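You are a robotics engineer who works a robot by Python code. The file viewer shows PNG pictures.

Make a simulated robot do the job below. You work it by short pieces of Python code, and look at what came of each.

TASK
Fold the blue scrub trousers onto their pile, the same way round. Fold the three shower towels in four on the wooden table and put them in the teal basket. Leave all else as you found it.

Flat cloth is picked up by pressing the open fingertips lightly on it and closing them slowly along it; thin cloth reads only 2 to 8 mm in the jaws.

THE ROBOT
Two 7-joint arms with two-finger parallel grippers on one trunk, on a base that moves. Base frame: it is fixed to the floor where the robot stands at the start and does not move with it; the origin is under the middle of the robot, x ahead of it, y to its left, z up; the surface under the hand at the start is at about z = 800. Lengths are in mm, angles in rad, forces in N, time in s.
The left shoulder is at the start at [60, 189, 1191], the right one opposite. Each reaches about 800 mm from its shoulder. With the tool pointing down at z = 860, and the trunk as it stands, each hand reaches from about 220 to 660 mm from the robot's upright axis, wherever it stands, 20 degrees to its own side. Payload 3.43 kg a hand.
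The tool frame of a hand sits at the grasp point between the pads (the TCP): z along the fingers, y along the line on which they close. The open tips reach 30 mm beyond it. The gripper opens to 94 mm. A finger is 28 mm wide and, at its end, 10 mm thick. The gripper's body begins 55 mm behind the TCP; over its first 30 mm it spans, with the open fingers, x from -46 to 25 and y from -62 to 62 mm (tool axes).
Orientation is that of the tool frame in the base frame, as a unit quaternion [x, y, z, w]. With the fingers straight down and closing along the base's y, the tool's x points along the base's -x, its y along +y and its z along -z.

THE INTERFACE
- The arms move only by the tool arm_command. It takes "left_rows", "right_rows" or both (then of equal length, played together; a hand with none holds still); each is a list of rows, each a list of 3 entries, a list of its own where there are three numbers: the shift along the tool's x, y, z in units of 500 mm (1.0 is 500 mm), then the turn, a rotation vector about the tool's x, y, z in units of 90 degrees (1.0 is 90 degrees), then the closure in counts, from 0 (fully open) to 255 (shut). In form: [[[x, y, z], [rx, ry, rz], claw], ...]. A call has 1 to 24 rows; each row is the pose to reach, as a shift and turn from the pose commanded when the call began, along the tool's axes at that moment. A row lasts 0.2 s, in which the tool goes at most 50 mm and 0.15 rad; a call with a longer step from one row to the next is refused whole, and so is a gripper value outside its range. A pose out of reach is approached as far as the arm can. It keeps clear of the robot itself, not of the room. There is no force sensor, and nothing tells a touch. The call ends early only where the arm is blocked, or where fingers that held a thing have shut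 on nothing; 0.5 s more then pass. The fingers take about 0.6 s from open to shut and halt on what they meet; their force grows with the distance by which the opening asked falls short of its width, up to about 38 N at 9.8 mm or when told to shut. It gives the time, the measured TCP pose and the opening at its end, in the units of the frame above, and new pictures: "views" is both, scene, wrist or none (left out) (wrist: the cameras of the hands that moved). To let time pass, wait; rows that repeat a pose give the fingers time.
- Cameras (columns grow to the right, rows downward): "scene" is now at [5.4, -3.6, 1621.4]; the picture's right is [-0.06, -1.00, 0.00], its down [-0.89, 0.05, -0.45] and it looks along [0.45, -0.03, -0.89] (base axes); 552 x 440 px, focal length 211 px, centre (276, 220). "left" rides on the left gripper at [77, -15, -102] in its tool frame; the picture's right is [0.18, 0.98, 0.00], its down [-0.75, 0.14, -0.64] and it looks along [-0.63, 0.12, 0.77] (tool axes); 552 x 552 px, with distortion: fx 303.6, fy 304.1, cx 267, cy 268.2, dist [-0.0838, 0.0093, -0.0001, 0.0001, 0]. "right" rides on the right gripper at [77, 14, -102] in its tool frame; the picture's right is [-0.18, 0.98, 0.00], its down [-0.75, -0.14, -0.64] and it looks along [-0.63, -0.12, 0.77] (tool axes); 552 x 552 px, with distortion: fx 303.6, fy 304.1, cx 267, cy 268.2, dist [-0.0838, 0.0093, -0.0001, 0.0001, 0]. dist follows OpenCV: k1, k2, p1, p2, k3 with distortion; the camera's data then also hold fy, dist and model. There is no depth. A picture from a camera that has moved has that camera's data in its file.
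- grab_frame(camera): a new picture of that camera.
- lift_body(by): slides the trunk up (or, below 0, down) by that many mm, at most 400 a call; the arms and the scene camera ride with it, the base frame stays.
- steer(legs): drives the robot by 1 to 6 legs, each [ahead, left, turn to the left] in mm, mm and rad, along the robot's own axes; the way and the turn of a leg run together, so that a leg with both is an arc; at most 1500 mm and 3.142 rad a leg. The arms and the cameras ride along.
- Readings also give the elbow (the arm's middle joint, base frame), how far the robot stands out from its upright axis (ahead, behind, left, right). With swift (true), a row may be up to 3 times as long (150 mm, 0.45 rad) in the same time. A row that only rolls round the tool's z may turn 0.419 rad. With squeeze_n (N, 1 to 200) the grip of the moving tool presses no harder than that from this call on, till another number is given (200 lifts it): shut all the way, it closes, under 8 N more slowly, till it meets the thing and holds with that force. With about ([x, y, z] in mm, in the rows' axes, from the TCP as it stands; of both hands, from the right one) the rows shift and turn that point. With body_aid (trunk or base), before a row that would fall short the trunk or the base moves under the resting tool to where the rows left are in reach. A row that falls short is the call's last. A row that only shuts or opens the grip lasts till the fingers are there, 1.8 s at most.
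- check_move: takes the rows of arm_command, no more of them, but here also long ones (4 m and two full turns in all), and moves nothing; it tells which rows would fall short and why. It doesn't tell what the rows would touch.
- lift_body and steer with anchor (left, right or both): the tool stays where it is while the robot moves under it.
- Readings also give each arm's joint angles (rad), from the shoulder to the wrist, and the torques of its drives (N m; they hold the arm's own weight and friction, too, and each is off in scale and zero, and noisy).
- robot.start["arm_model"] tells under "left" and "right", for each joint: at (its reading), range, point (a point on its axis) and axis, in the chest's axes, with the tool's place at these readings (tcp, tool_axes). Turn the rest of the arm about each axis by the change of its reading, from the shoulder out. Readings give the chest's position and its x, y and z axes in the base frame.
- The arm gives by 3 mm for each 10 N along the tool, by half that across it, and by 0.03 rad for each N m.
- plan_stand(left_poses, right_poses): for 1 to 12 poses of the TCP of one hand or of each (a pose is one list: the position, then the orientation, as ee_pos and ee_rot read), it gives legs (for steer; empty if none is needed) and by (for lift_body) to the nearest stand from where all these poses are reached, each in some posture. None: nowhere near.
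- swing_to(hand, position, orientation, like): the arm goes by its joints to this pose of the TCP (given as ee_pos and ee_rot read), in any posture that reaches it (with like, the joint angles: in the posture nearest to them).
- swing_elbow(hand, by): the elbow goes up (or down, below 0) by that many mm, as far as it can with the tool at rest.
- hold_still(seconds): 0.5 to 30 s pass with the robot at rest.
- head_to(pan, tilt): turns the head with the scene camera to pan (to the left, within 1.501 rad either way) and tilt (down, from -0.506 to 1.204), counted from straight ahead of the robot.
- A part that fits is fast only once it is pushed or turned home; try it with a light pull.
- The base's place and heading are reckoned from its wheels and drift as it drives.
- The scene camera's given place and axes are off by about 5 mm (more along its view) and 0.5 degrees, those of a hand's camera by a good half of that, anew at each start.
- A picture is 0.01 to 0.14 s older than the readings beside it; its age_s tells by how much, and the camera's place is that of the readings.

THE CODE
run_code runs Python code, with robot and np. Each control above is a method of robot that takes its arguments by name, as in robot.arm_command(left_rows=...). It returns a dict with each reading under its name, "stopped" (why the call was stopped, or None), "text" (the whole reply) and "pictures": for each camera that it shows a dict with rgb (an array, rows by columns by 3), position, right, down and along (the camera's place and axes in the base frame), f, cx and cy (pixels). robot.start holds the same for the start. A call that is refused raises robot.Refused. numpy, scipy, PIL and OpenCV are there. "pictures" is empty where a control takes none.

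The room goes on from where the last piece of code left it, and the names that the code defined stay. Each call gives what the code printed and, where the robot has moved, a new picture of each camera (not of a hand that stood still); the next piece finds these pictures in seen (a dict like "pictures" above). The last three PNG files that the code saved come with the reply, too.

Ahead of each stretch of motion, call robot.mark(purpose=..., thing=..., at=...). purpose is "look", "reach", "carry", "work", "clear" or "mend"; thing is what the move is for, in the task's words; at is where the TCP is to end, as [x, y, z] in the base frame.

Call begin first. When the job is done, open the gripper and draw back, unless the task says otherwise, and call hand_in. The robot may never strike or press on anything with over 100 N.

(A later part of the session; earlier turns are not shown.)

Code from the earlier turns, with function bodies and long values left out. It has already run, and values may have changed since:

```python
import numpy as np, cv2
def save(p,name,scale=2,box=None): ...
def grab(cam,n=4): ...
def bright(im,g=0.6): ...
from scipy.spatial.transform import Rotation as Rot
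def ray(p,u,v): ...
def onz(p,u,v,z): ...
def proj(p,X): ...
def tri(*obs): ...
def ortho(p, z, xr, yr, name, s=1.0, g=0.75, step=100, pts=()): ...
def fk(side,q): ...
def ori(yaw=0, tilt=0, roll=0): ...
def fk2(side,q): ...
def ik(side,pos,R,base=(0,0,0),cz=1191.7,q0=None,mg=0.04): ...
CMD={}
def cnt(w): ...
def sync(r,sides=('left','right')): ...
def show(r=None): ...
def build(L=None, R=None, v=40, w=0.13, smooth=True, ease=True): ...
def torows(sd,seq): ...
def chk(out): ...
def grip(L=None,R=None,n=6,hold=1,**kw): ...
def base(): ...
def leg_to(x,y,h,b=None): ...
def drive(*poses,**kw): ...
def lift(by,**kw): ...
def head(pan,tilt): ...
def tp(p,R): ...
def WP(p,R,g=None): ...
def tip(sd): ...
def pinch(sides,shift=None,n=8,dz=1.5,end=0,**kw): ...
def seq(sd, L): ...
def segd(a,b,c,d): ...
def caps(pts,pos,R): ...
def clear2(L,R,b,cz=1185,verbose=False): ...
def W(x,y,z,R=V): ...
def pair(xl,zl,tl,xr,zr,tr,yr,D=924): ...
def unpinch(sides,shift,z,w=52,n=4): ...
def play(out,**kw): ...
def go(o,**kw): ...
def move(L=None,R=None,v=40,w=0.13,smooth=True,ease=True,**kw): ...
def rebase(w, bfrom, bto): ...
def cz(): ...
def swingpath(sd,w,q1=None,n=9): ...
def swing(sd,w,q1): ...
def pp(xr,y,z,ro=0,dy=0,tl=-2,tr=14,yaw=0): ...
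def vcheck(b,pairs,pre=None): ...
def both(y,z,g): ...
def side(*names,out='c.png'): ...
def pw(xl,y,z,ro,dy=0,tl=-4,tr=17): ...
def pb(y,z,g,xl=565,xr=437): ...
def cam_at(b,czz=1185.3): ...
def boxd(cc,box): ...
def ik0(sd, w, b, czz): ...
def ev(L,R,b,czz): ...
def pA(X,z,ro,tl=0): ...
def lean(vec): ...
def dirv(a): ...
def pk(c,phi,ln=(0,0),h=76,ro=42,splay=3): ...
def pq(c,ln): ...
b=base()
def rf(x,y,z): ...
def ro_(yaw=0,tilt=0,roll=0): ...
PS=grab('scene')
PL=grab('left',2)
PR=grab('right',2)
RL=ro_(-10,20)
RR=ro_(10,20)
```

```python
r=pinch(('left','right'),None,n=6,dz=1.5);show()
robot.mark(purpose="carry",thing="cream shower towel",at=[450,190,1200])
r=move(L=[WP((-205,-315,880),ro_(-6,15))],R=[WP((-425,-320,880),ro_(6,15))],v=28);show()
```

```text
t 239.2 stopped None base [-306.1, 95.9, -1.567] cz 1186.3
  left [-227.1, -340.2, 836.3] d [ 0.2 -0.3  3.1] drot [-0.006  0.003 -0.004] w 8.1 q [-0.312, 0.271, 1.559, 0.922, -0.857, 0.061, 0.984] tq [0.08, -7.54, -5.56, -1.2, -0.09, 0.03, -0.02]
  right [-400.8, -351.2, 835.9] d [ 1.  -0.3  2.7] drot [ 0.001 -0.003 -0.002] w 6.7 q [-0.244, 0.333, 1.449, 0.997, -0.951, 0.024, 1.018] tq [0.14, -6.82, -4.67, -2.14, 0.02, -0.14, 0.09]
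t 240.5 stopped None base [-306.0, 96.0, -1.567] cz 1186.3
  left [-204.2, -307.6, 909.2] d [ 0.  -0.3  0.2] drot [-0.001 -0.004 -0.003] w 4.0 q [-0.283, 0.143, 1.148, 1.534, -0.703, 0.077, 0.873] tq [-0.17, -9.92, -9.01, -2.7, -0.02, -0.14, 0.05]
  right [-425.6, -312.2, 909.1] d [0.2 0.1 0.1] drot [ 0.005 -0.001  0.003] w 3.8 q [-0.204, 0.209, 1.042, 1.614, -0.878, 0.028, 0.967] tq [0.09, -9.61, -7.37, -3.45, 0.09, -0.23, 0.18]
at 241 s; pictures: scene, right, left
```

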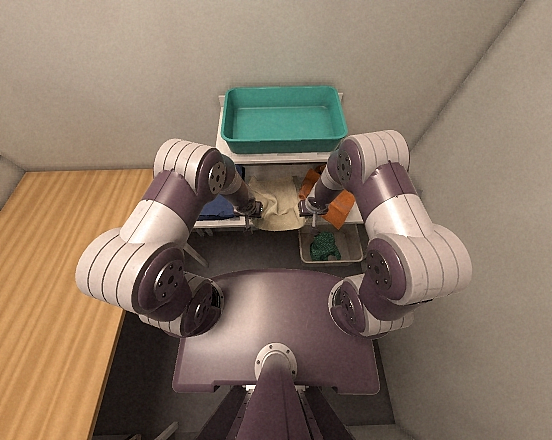

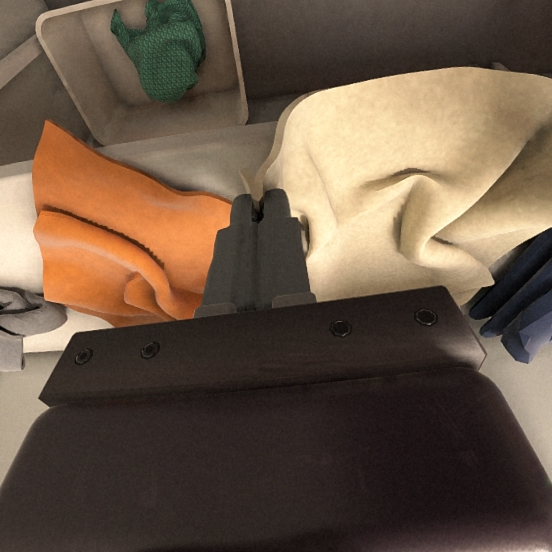

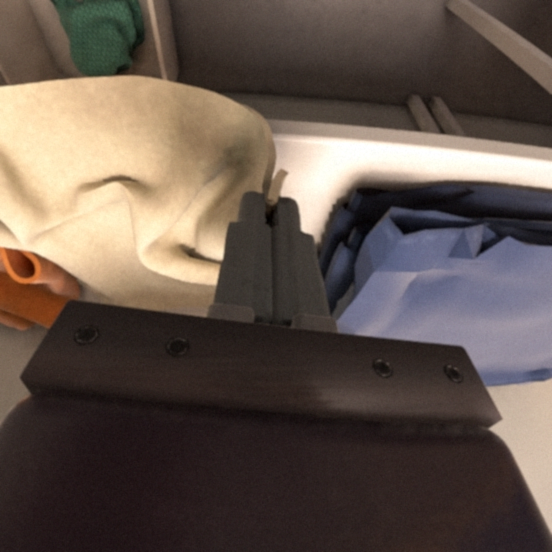

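```python
def tw(fw,h,z,tilt=15,c=0,yaw=None):
    # both corners, robot frame; tool plane kept in each arm's plane
    out=[]
    for sg in(1,-1):
        y=c+sg*h;az=np.degrees(np.arctan2(y-sg*189,fw-60)) if yaw is None else sg*yaw
        out.append(WP(rf(fw,y,z),ro_(az,tilt)))
    return out
def move2(ps,**kw): return move(L=[p[0] for p in ps],R=[p[1] for p in ps],**kw)
r=move2([tw(365,130,990,15),tw(345,148,1120,15),tw(345,152,1220,15)],v=32);show()
PS=grab('scene');save(bright(PS['rgb'],0.8),'a.png',4,(130,100,420,300))
```

```text
t 244.9 stopped None base [-306.1, 96.0, -1.567] cz 1185.4
  left [-151.9, -240.6, 1247.6] d [-0.2  0.1 -1.4] drot [-0.001 -0.003  0.002] w 4.0 q [-0.138, -0.089, -0.29, 2.292, -0.009, 0.965, 0.014] tq [-0.13, -4.48, -4.86, -5.03, -0.16, -0.42, 0.03]
  right [-457.7, -242.2, 1247.6] d [ 0.  -0.3 -1.4] drot [ 0.003 -0.002 -0.001] w 3.8 q [-0.122, -0.199, -0.063, 2.173, 0.005, 0.972, -0.01] tq [0.43, -3.05, -4.37, -6.26, 0.02, -0.51, 0.15]
at 247 s; pictures: scene, right, left, a.png
```

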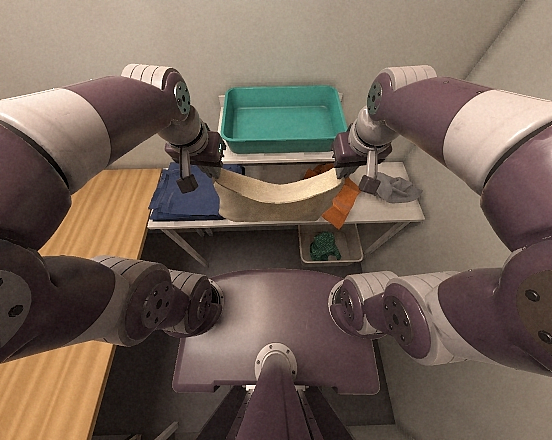

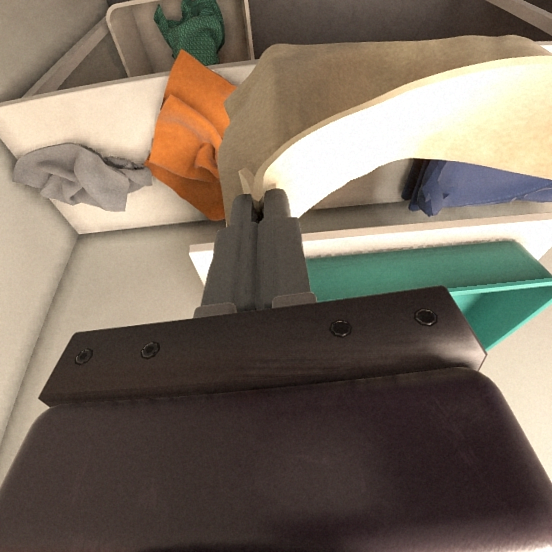

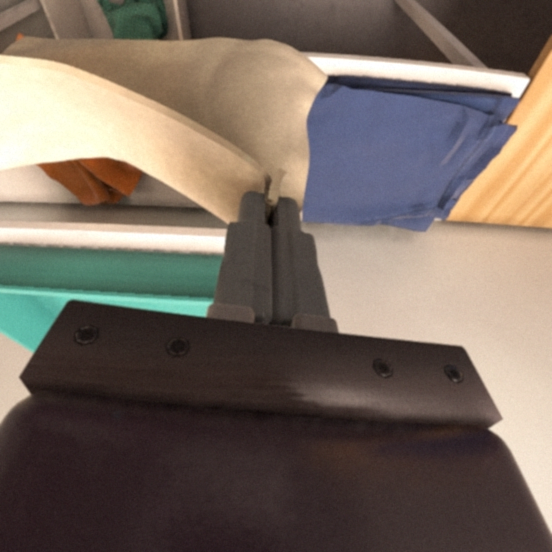

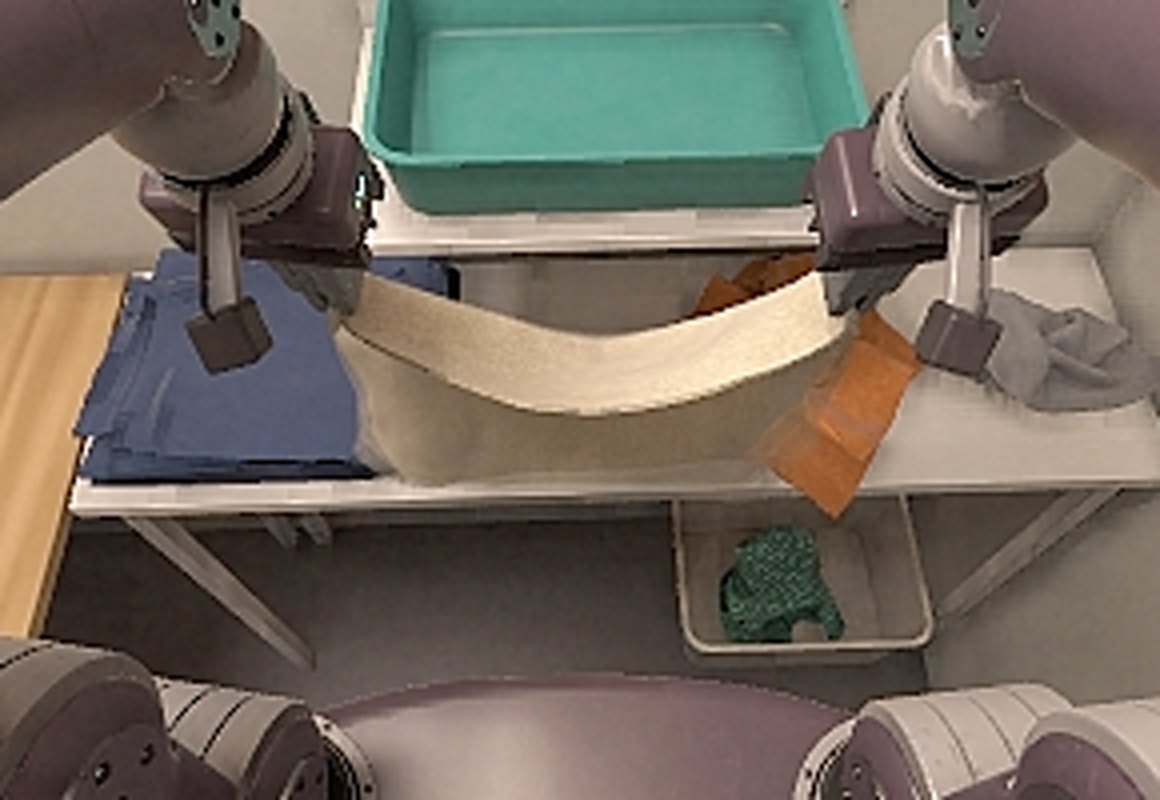

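```python
PL=grab('left',2);PR=grab('right',2)
o_,d_=ray(PS,277.5,203)
for z in(1200,1170,1140,1110):
    X=o_+d_*(z-o_[2])/d_[2];print(X.round(),np.round(proj(PL,X)),np.round(proj(PR,X)))
o_,d_=ray(PS,275,220)
for z in(950,900,870,840,810):
    X=o_+d_*(z-o_[2])/d_[2];print(X.round(),np.round(proj(PL,X)),np.round(proj(PR,X)))
print(tri((PL,327,78),(PS,220,212)),tri((PR,224,103),(PS,326,210)))
```

```text
[-308. -164. 1200.] [-10000. -10000.] [-10000. -10000.]
[-308. -183. 1170.] [-53.  29.] [569.  29.]
[-308. -201. 1140.] [ 4. 47.] [514.  47.]
[-308. -219. 1110.] [44. 60.] [475.  60.]
[-301. -247.  950.] [139.  30.] [399.  31.]
[-300. -273.  900.] [157.  40.] [381.  42.]
[-300. -288.  870.] [166.  46.] [372.  47.]
[-300. -303.  840.] [173.  50.] [364.  51.]
[-300. -319.  810.] [180.  54.] [357.  55.]
(array([ -86.8, -303.6,  904.7]), [1.8, 1.8]) (array([-516.2, -366.4,  825.5]), [7.3, 7.3])
at 251 s; pictures: none, as the robot has not moved
```

```python
robot.mark(purpose="carry",thing="cream shower towel",at=[375,262,1220])
r=move2([tw(345,181,1195,15)],v=25)
r=drive((-215,165,np.radians(-65)),(20,90,np.radians(2)));show()
PS=grab('scene');save(bright(PS['rgb'],0.8),'a.png',4,(130,100,420,300))
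PL=grab('left',2);PR=grab('right',2)
```

```text
t 257.5 stopped None base [14.4, 90.5, 0.008] cz 1185.6
  left [348.9, 269.5, 1223.6] d [0. 0. 0.] drot [0. 0. 0.] w 3.8 q [-0.03, -0.094, -0.255, 2.354, 0.009, 0.874, 0.002] tq [1.92, -4.32, -5.32, -5.22, -1.29, -0.31, 0.02]
  right [352.1, -90.4, 1223.7] d [0. 0. 0.] drot [0. 0. 0.] w 3.8 q [-0.024, -0.211, -0.024, 2.238, 0.01, 0.874, -0.003] tq [2.13, -2.64, -4.46, -6.47, -1.33, -0.35, -0.06]
at 259 s; pictures: scene, right, left, a.png
```

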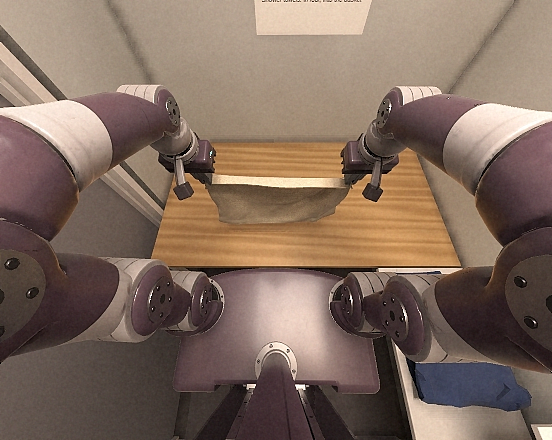

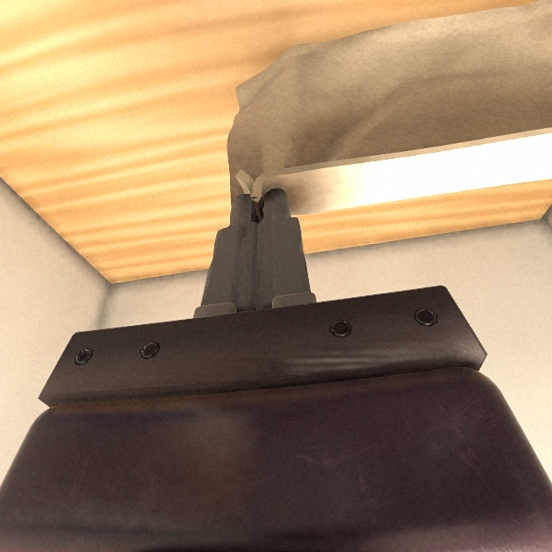

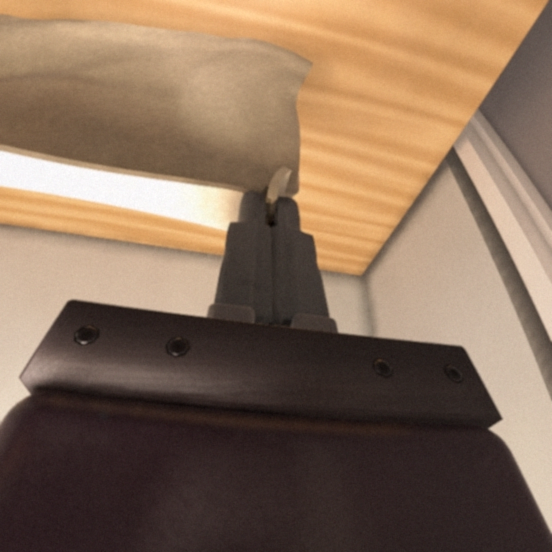

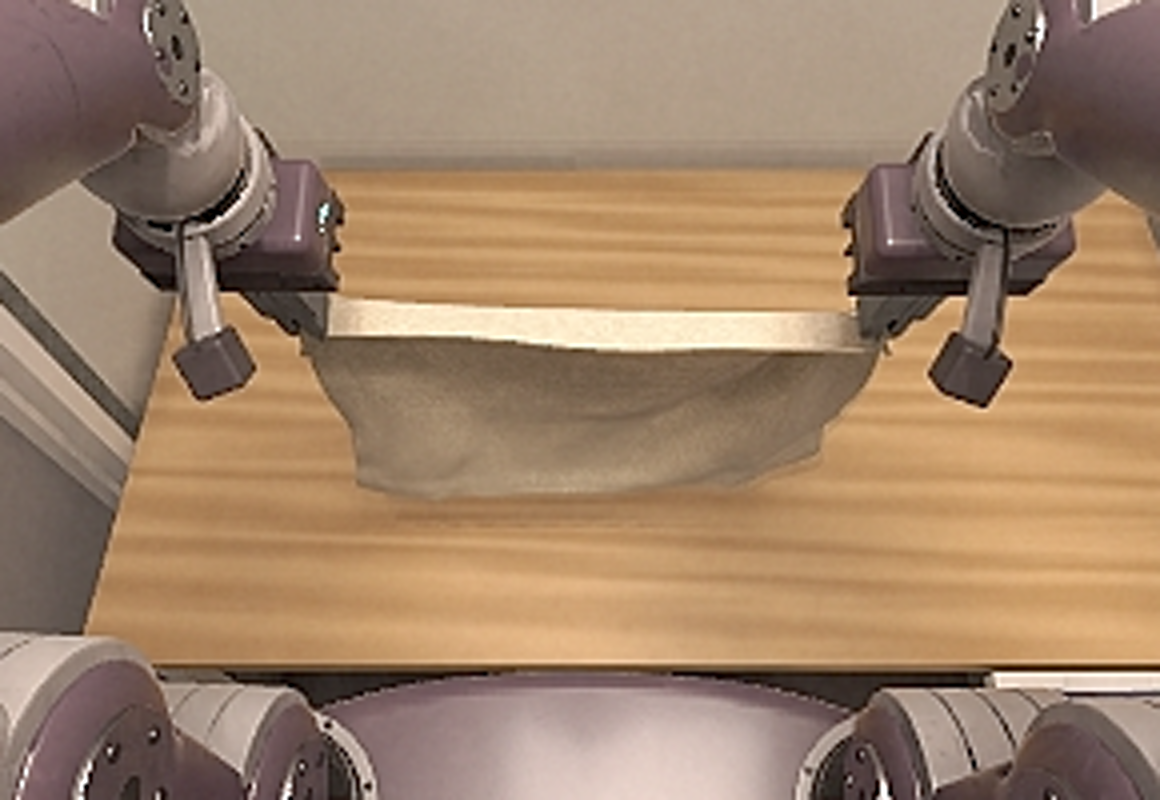

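```python
print(tri((PL,313,63),(PS,219.3,221)),tri((PR,236,88),(PS,335,213.5)))
o_,d_=ray(PS,275,223)
for z in(950,920,890,860):
    X=o_+d_*(z-o_[2])/d_[2];print(X.round(),np.round(proj(PL,X)),np.round(proj(PR,X)))
print([onz(PS,*a,800).round() for a in[(150,265.5),(460,266),(178,142),(410,143)]])
```

```text
(array([389.1, 311.8, 876.6]), [1.0, 1.0]) (array([ 388. , -117. ,  956.9]), [7.7, 7.7])
[345.  93. 950.] [107.   4.] [436.  -1.]
[360.  94. 920.] [121.  13.] [421.   8.]
[374.  94. 890.] [133.  20.] [408.  16.]
[389.  94. 860.] [143.  27.] [398.  23.]
[array([231., 582., 800.]), array([ 236., -630.,  800.]), array([898., 617., 800.]), array([ 898., -621.,  800.])]
at 259 s; pictures: none, as the robot has not moved
```

```python
robot.mark(purpose="work",thing="cream shower towel (first fold)",at=[400,268,845])
H=177
r=move2([tw(335,H,1140,14),tw(365,H,1100,14),tw(465,H,1000,16),tw(548,H,922,18)],v=28);show()
PS=grab('scene');PL=grab('left',2);PR=grab('right',2)
ortho(PS,803,(230,700),(-250,450),'a.png',1.5,step=50,g=0.9)
```

```text
t 262.1 stopped None base [14.5, 90.6, 0.008] cz 1185.4
  left [552.2, 271.5, 950.9] d [ 0.5 -0.5  0.4] drot [-0.004  0.003  0.002] w 3.8 q [-0.016, 0.831, 0.026, 1.803, 0.026, 0.169, -0.03] tq [0.72, -15.89, -8.83, -2.83, -0.24, -0.5, 0.09]
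  right [555.2, -83.0, 950.1] d [ 0.7 -0.6 -0.4] drot [-0.     0.001 -0.006] w 3.8 q [-0.033, 0.719, 0.255, 1.662, -0.017, 0.192, 0.03] tq [1.59, -13.88, -7.88, -4.1, -0.27, -0.52, 0.0]
at 262 s; pictures: scene, right, left, a.png
```

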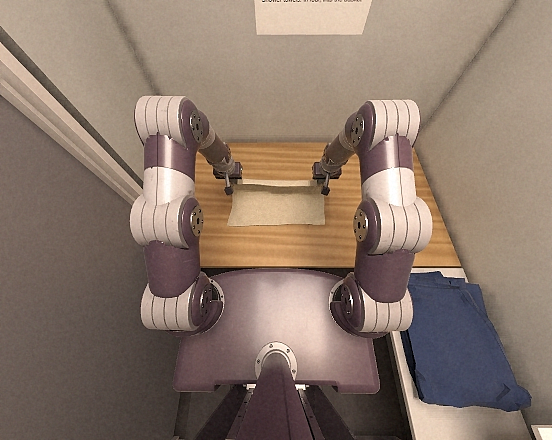

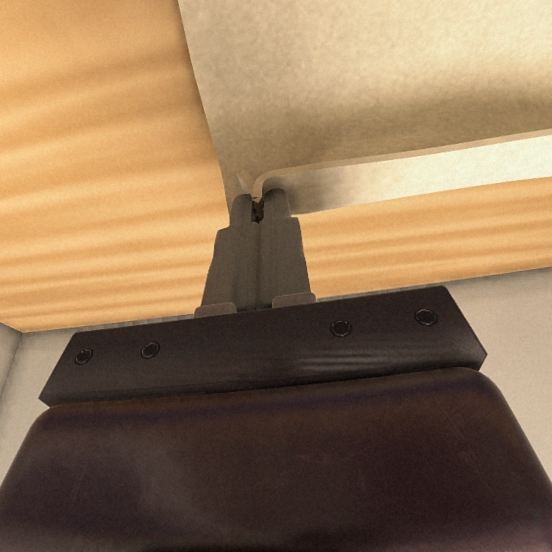

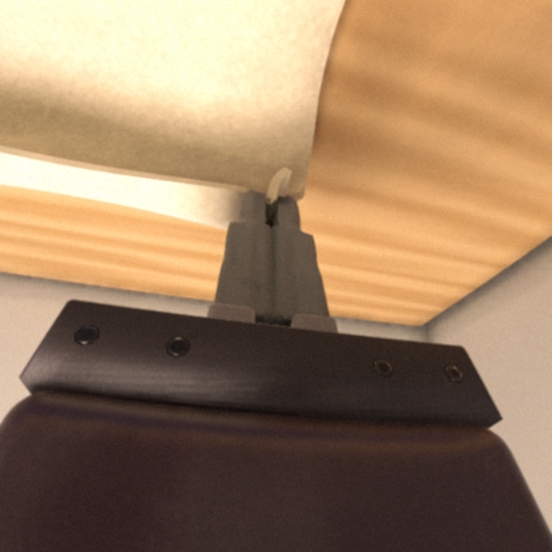

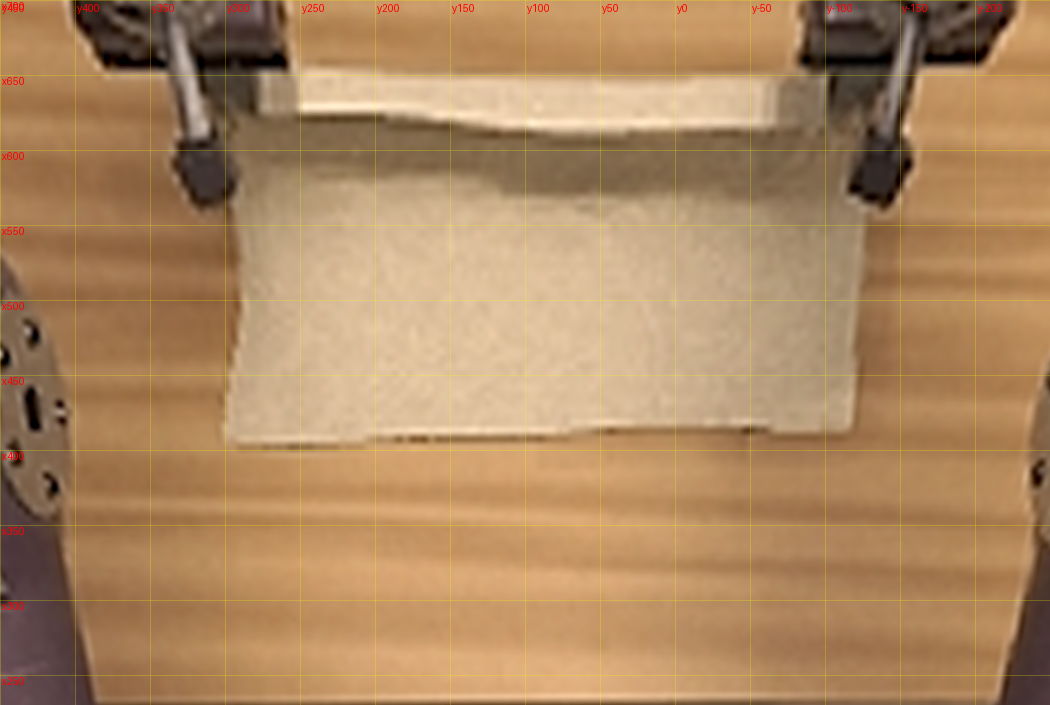

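```python
RL=CMD['left'][1];RR=CMD['right'][1]
r=move(L=[WP((515,271,915),RL),WP((462,272,868),RL),WP((436,272,826),RL)],R=[WP((520,-83,915),RR),WP((470,-82,868),RR),WP((445,-82,826),RR)],v=22);show()
PS=grab('scene');PL=grab('left',2);PR=grab('right',2)
ortho(PS,810,(300,700),(-250,450),'a.png',1.5,step=50,g=0.9)
ortho(PL,803,(350,560),(150,400),'t1.png',2.6,step=50,g=1.3);ortho(PR,803,(350,560),(-210,40),'t2.png',2.6,step=50,g=1.3);side('t1.png','t2.png')
```

```text
t 264.4 stopped None base [14.5, 90.6, 0.008] cz 1181.5
  left [427.3, 271.2, 854.1] d [ 0.6 -1.  -0.4] drot [-0.005 -0.001 -0.002] w 3.8 q [-0.019, 0.798, 0.379, 2.03, -0.017, -0.38, 0.012] tq [1.26, -13.27, -7.29, -0.52, 0.08, -0.28, 0.07]
  right [436.2, -82.1, 854.6] d [0.5 0.2 0.1] drot [-0.002  0.001 -0.005] w 3.8 q [-0.052, 0.78, 0.407, 1.986, 0.033, -0.347, -0.003] tq [0.97, -11.9, -6.03, -1.48, 0.14, -0.36, -0.05]
at 264 s; pictures: scene, right, left, a.png, c.png
```

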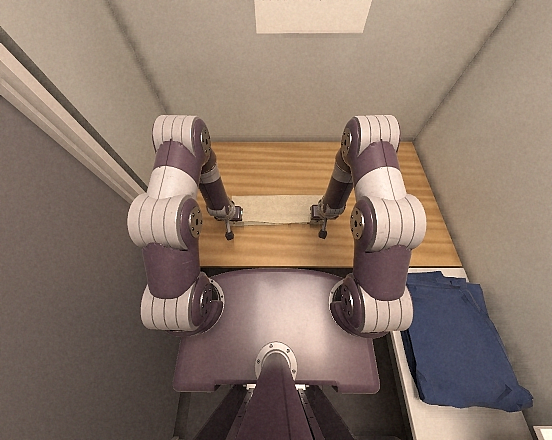

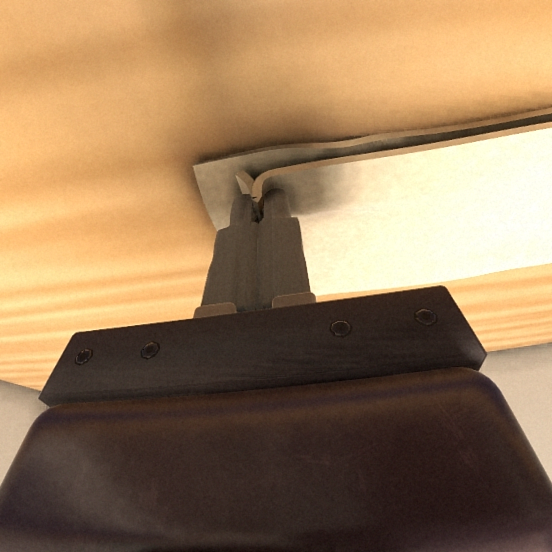

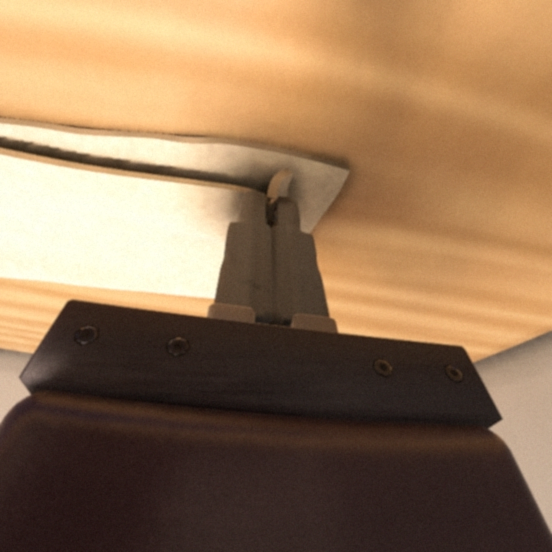

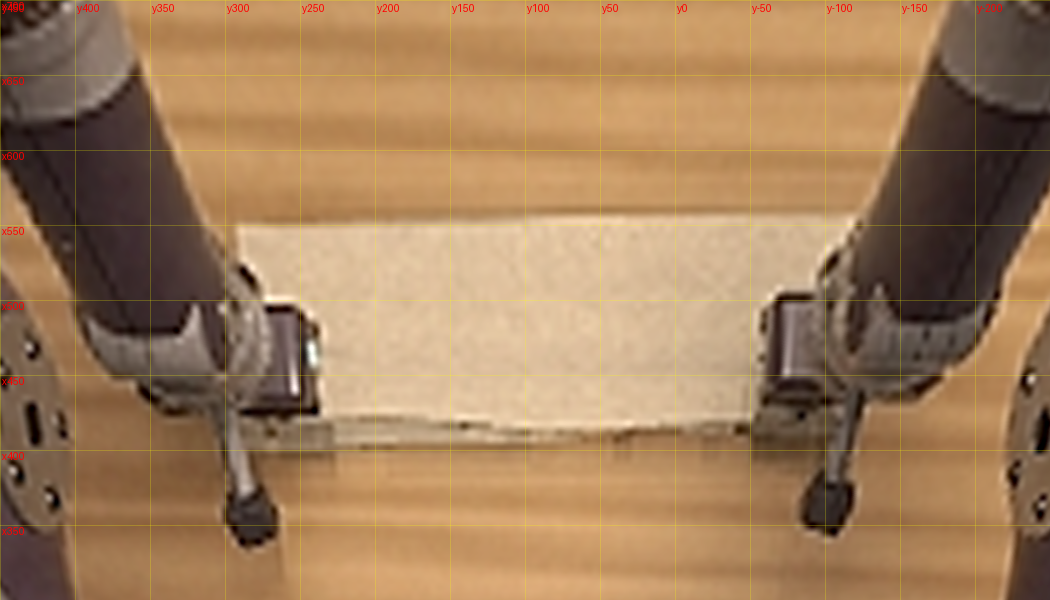

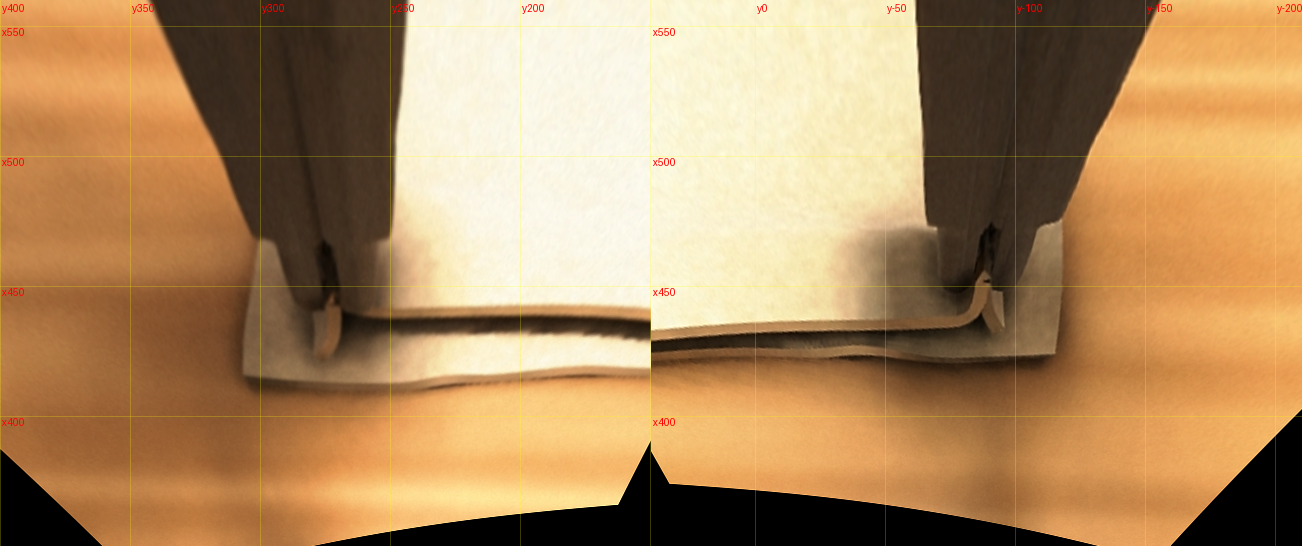

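```python
r=move(L=[WP((425,272,813),RL)],R=[WP((443,-82,813),RR)],v=15)
robot.mark(purpose="clear",thing="cream shower towel",at=[480,290,910])
o={}
for sd,sg in(('left',1),('right',-1)):
    R_=CMD[sd][1];t0=tip(sd);t0[2]=811
    o[sd]=[WP(t0,R_,0)]+[WP(t0+[0,sg*k*0.5,0],R_,k+4) for k in(10,22,36)]+[WP(t0+[0,sg*20,14],R_,42),WP(t0+[4,sg*21,48],R_,44)]
o['left']+=[WP((455,292,885),ori(0,14),46),WP((480,290,885),ori(0,12),46)]
o['right']+=[WP((445,-130,890),RR,44),WP((440,-165,915),RR,44)]
r=go(o);show()
PS=grab('scene');PL=grab('left',2)
ortho(PS,810,(300,700),(-250,450),'a.png',1.5,step=50,g=0.9)
ortho(PL,806,(380,620),(100,400),'b.png',3,step=50,g=1.3)
```

```text
t 268.4 stopped None base [14.5, 90.6, 0.008] cz 1186.4
  left [474.3, 288.6, 914.4] d [ 0.5 -1.4  0.1] drot [ 0.002  0.005 -0.002] w 46.6 q [0.026, 0.831, 0.038, 2.028, 0.138, 0.038, -0.171] tq [0.05, -14.38, -8.06, -2.06, -0.13, -0.41, 0.02]
  right [431.5, -165.9, 943.9] d [ 0.8 -0.6  0.4] drot [0.003 0.003 0.   ] w 43.7 q [0.232, 0.557, 0.284, 2.147, -0.506, -0.169, 0.253] tq [0.41, -10.68, -5.88, -2.91, 0.09, -0.45, 0.03]
at 268 s; pictures: scene, right, left, a.png, b.png
```

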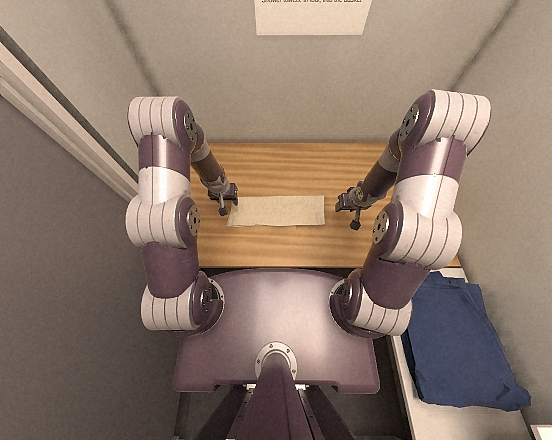

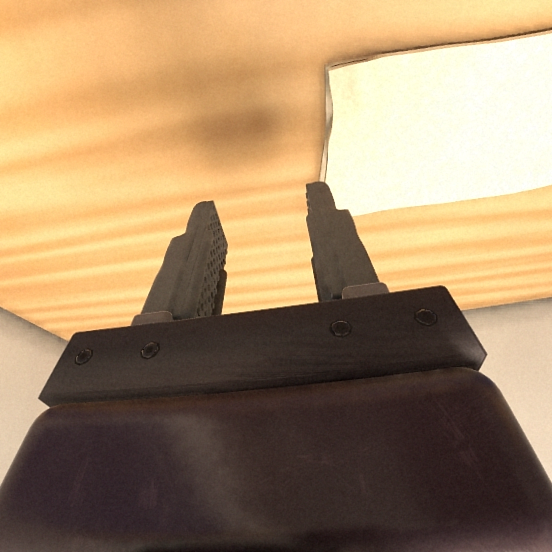

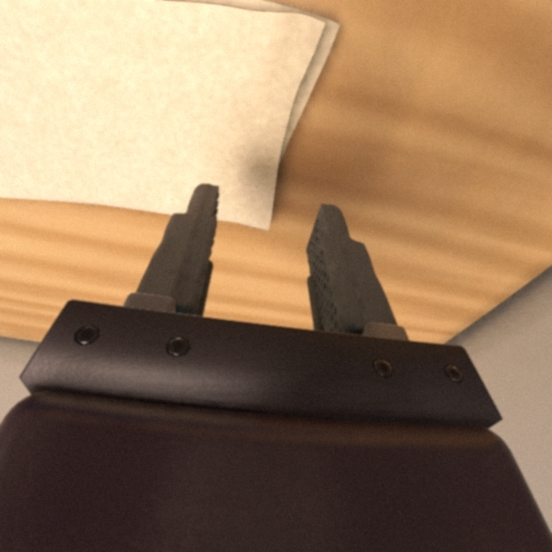

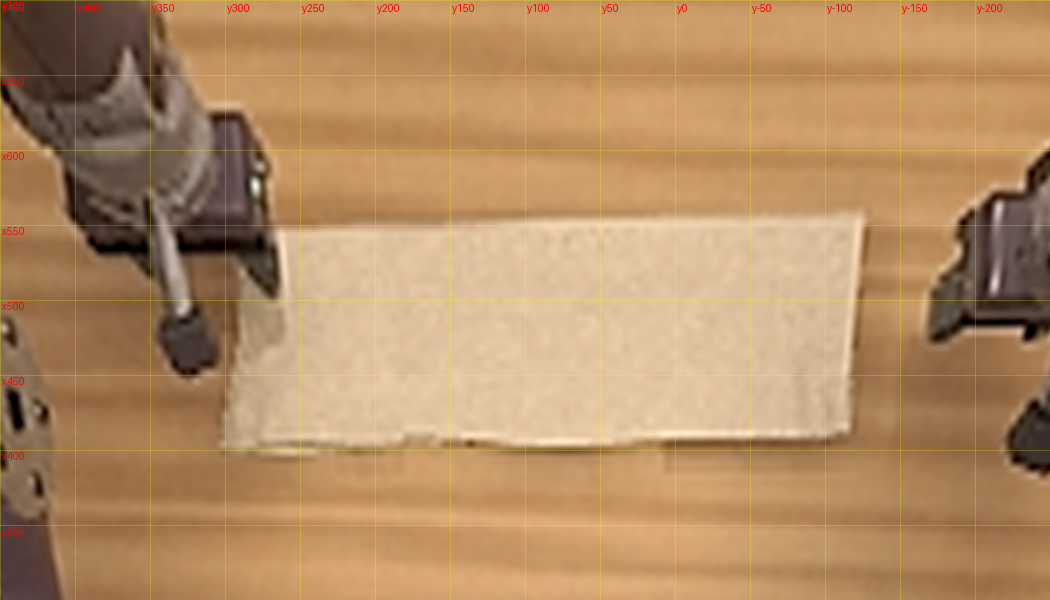

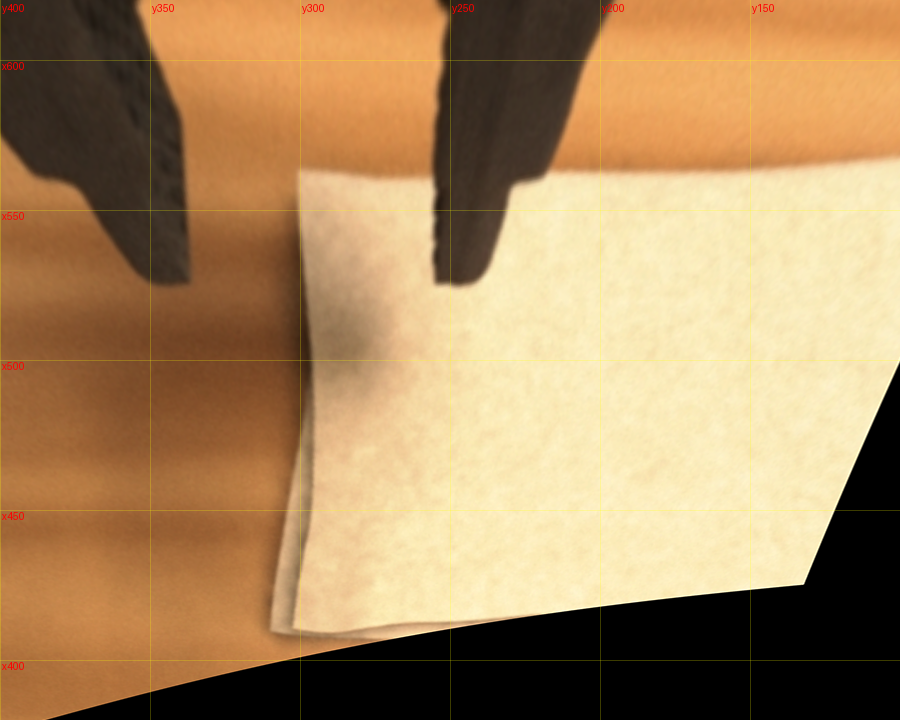

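```python
robot.mark(purpose="reach",thing="cream shower towel",at=[478,280,832])
RL=ori(0,1,-5)
r=move(L=[WP((478,282,835),RL,50),WP((478,280,801.5),RL,50)],R=[WP((415,-215,935),ori(-15,8),44),WP((395,-250,945),ori(-22,5),44)],v=26);show()
r=pinch(('left',),{'left':(0,-10,0)},n=7,dz=1);show()
robot.mark(purpose="work",thing="cream shower towel (second fold)",at=[488,-80,850])
r=move(L=[WP((479,205,880),ori(0,1,-3))],v=28);show()
```

```text
right hand would fall short: row 3, 4, 5 (row 3: the arm can't take that pose from this posture; short by 22.0 mm and 0.122 rad; another posture of the arm reaches the last pose; with body_aid the robot looks for a place from which the rows are in reach)
Traceback (most recent call last):
  File "code78", line 4, in <module>
    r=move(L=[WP((478,282,835),RL,50),WP((478,280,801.5),RL,50)],R=[WP((415,-215,935),ori(-15,8),44),WP((395,-250,945),ori(-22,5),44)],v=26);show()
  File "code30", line 19, in move
    return go(build(L,R,v,w,smooth,ease),**kw)
  File "code30", line 16, in go
    if 'every row' not in t: print(t);raise RuntimeError('not in reach')
                                      ^^^^^^^^^^^^^^^^^^^^^^^^^^^^^^^^^^
RuntimeError: not in reach
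at 268 s; pictures: scene
```

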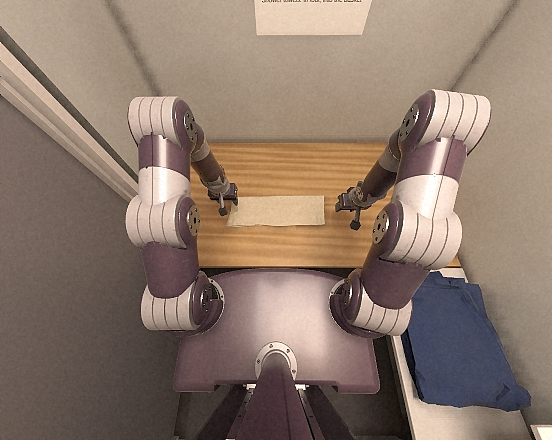

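```python
r=move(L=[WP((478,282,835),RL,50),WP((478,280,801.5),RL,50)],R=[WP((425,-215,925),ori(-15,20),44),WP((410,-255,930),ori(-25,22),44)],v=26);show()
r=pinch(('left',),{'left':(0,-10,0)},n=7,dz=1);show()
robot.mark(purpose="work",thing="cream shower towel (second fold)",at=[488,-80,850])
r=move(L=[WP((479,205,880),ori(0,1,-3))],v=28);show()
```

```text
t 269.8 stopped None base [14.5, 90.6, 0.008] cz 1186.5
  left [478.2, 282.2, 835.0] d [ 0.7 -0.4  3.6] drot [0.001 0.001 0.001] w 49.5 q [0.052, 1.082, 0.086, 1.712, 0.34, 0.264, -0.387] tq [-0.17, -12.25, -6.11, -1.04, -0.17, -0.19, -0.05]
  right [399.6, -251.7, 957.9] d [-0.2 -1.4  0.1] drot [0.001 0.003 0.003] w 43.7 q [0.44, 0.408, 0.445, 2.133, -0.003, -0.227, 0.002] tq [0.59, -9.79, -6.43, -2.53, 0.08, -0.43, 0.05]
t 271.5 stopped None base [14.5, 90.6, 0.008] cz 1186.3
  left [480.3, 272.2, 835.8] d [ 2.8 -0.4  3.4] drot [-0.001 -0.007 -0.003] w 7.4 q [0.026, 1.077, 0.089, 1.714, 0.354, 0.257, -0.379] tq [-1.05, -10.47, -4.85, 0.11, -0.09, 0.54, 0.07]
  right [400.1, -250.7, 957.8] d [ 0.3 -0.4 -0. ] drot [0.    0.003 0.005] w 43.7 q [0.436, 0.41, 0.445, 2.131, 0.005, -0.227, -0.005] tq [0.42, -9.7, -6.32, -2.77, 0.0, -0.53, 0.05]
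t 273.1 stopped None base [14.5, 90.6, 0.008] cz 1186.5
  left [478.6, 205.8, 910.2] d [ 0.1 -0.8  0.2] drot [ 0.    -0.003 -0.005] w 7.2 q [-0.155, 0.897, 0.03, 1.827, 0.138, 0.36, 0.014] tq [-0.02, -14.96, -8.72, -2.53, 0.0, 0.03, -0.04]
  right [400.5, -250.7, 957.8] d [ 0.7 -0.4 -0. ] drot [0.    0.003 0.005] w 43.7 q [0.436, 0.41, 0.443, 2.133, 0.005, -0.225, -0.005] tq [0.41, -9.46, -6.23, -2.84, -0.04, -0.52, 0.1]
at 273 s; pictures: scene, right, left
```

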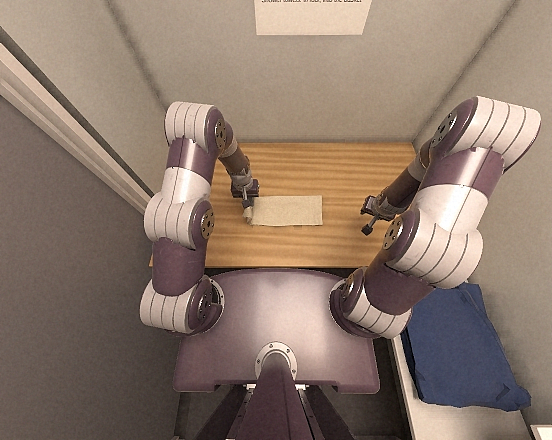

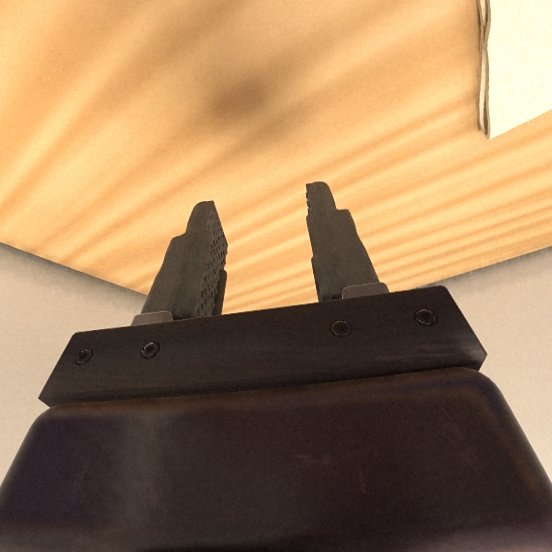

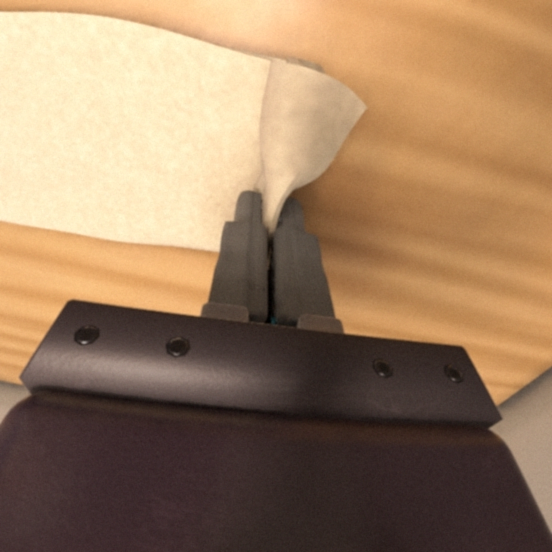

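```python
PS=grab('scene',6);PL=grab('left',4)
save(bright(PL['rgb'],1.3),'a.png',4,(180,20,420,280))
save(bright(PS['rgb'],1.0),'b.png',10,(215,165,335,240))
```

```text
at 273 s; pictures: a.png, b.png
```

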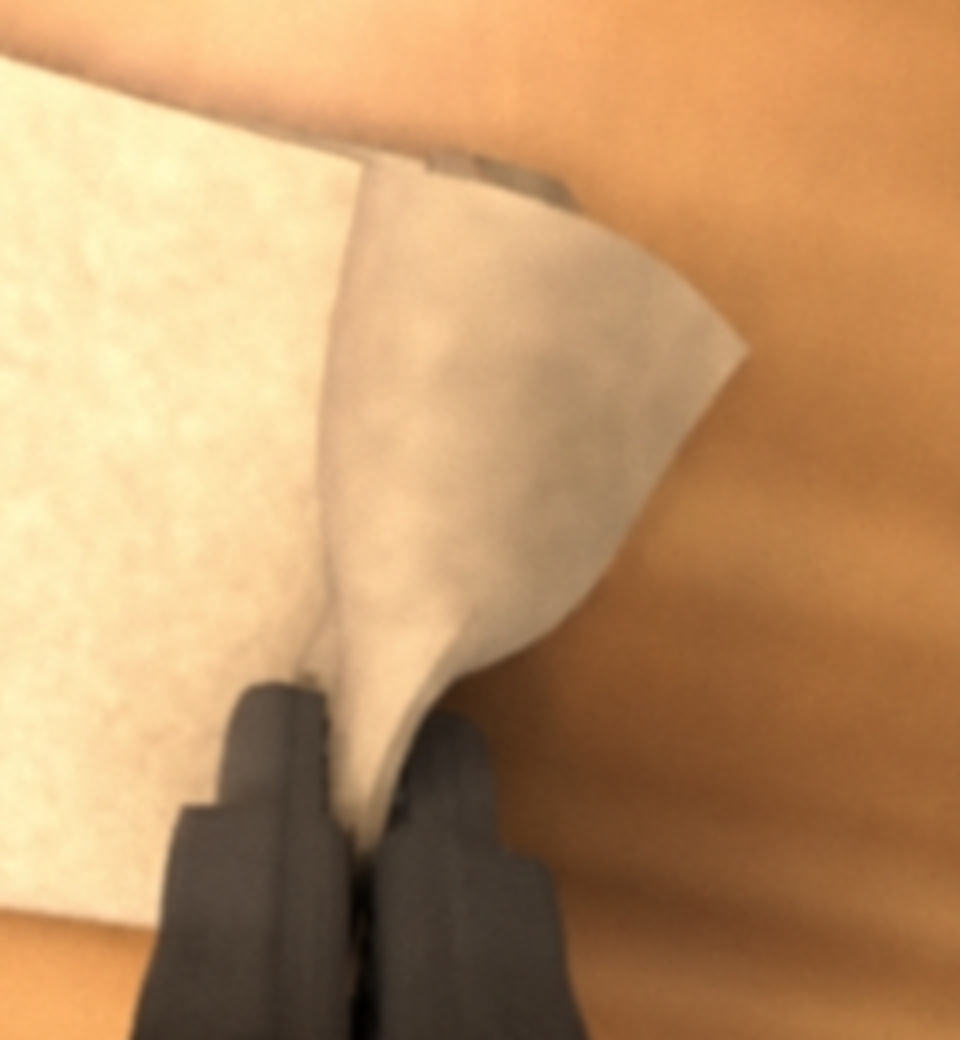

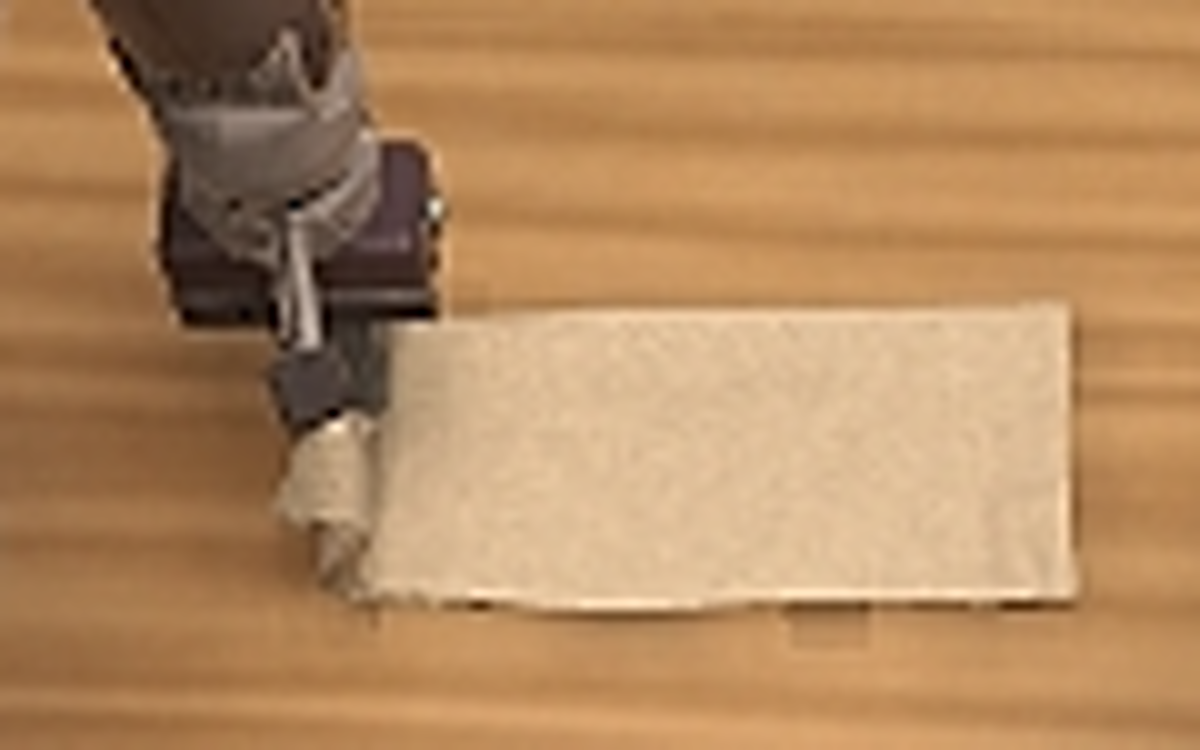

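```python
r=move(L=[WP((481,110,955),ori(1,2,-4)),WP((484,15,905),ori(1,3,-8)),WP((486,-48,838),ori(1,4,-10))],v=28);show()
PS=grab('scene');PL=grab('left',2);PR=grab('right',2)
ortho(PL,806,(380,620),(-180,180),'b.png',3,step=50,g=1.3)
```

```text
t 276.3 stopped None base [14.5, 90.6, 0.008] cz 1186.5
  left [484.4, -43.8, 867.0] d [ 0.6 -1.  -0.5] drot [ 0.002  0.003 -0.001] w 7.0 q [-0.628, 1.201, -0.024, 1.368, 0.23, 0.45, 0.431] tq [0.22, -18.61, -9.8, -3.48, 0.13, -0.32, -0.03]
  right [400.4, -251.1, 957.6] d [ 0.6 -0.8 -0.2] drot [0.002 0.002 0.005] w 43.7 q [0.436, 0.41, 0.445, 2.131, 0.005, -0.227, -0.005] tq [0.44, -9.41, -6.35, -2.77, -0.01, -0.53, 0.09]
at 276 s; pictures: scene, left, b.png
```

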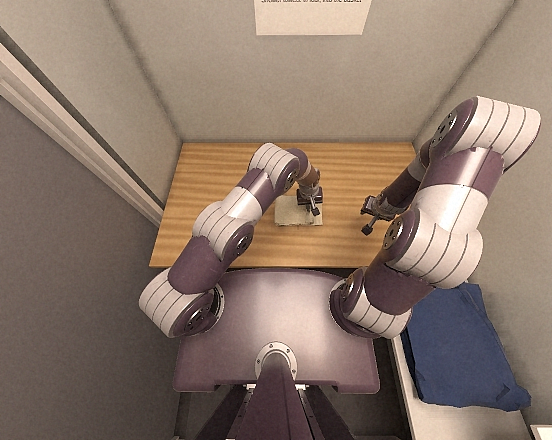

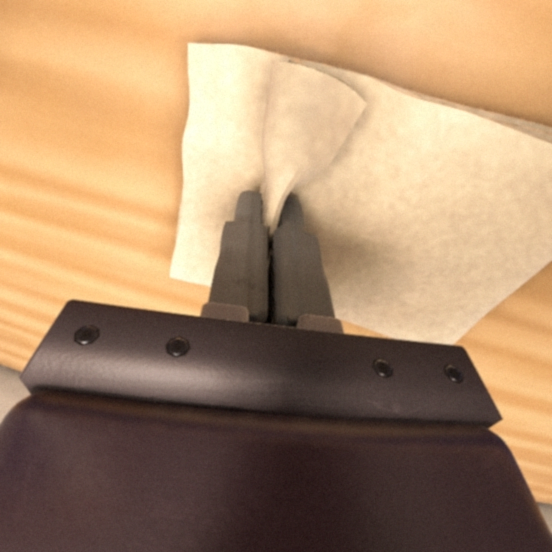

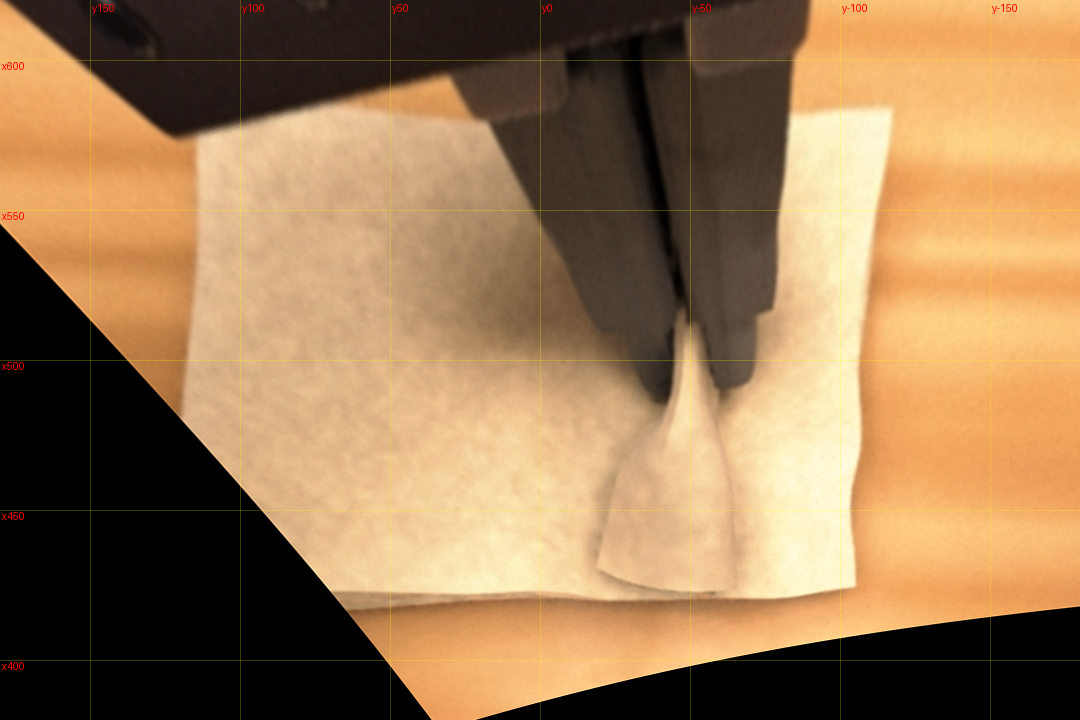

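```python
RL=ori(1,4,-10)
o={'left':[WP((486,-60,829),RL,0),WP((486,-68,824),RL,0),WP((486,-70,824),RL,20),WP((486,-76,825),RL,34),WP((486,-90,825),RL,34),WP((486,-104,826),ori(1,5,-12),34),WP((486,-106,850),ori(1,5,-12),38),WP((486,-85,882),ori(1,5,-9),44),WP((486,-42,898),ori(1,4,-6),50),WP((486,0,900),ori(1,3,-5),56),WP((486,40,900),ori(1,2,-5),60),WP((486,70,898),ori(1,2,-5),64)]}
robot.mark(purpose="clear",thing="cream shower towel",at=[486,70,928])
r=go(o);show()
PS=grab('scene');PL=grab('left',2);PR=grab('right',2)
ortho(PL,812,(380,620),(-180,180),'b.png',3,step=50,g=1.3)
```

```text
t 279.1 stopped None base [14.5, 90.5, 0.008] cz 1186.5
  left [485.5, 70.8, 927.9] d [ 0.6 -1.8  0. ] drot [-0.001  0.001 -0.004] w 64.4 q [-0.44, 0.916, 0.047, 1.63, 0.14, 0.483, 0.325] tq [-0.5, -15.69, -9.79, -3.61, -0.1, 0.0, -0.03]
  right [400.4, -250.9, 957.6] d [ 0.6 -0.6 -0.2] drot [0.    0.003 0.005] w 43.7 q [0.436, 0.41, 0.445, 2.133, 0.003, -0.227, -0.003] tq [0.31, -9.57, -6.27, -2.76, 0.08, -0.56, 0.03]
at 279 s; pictures: scene, left, b.png
```

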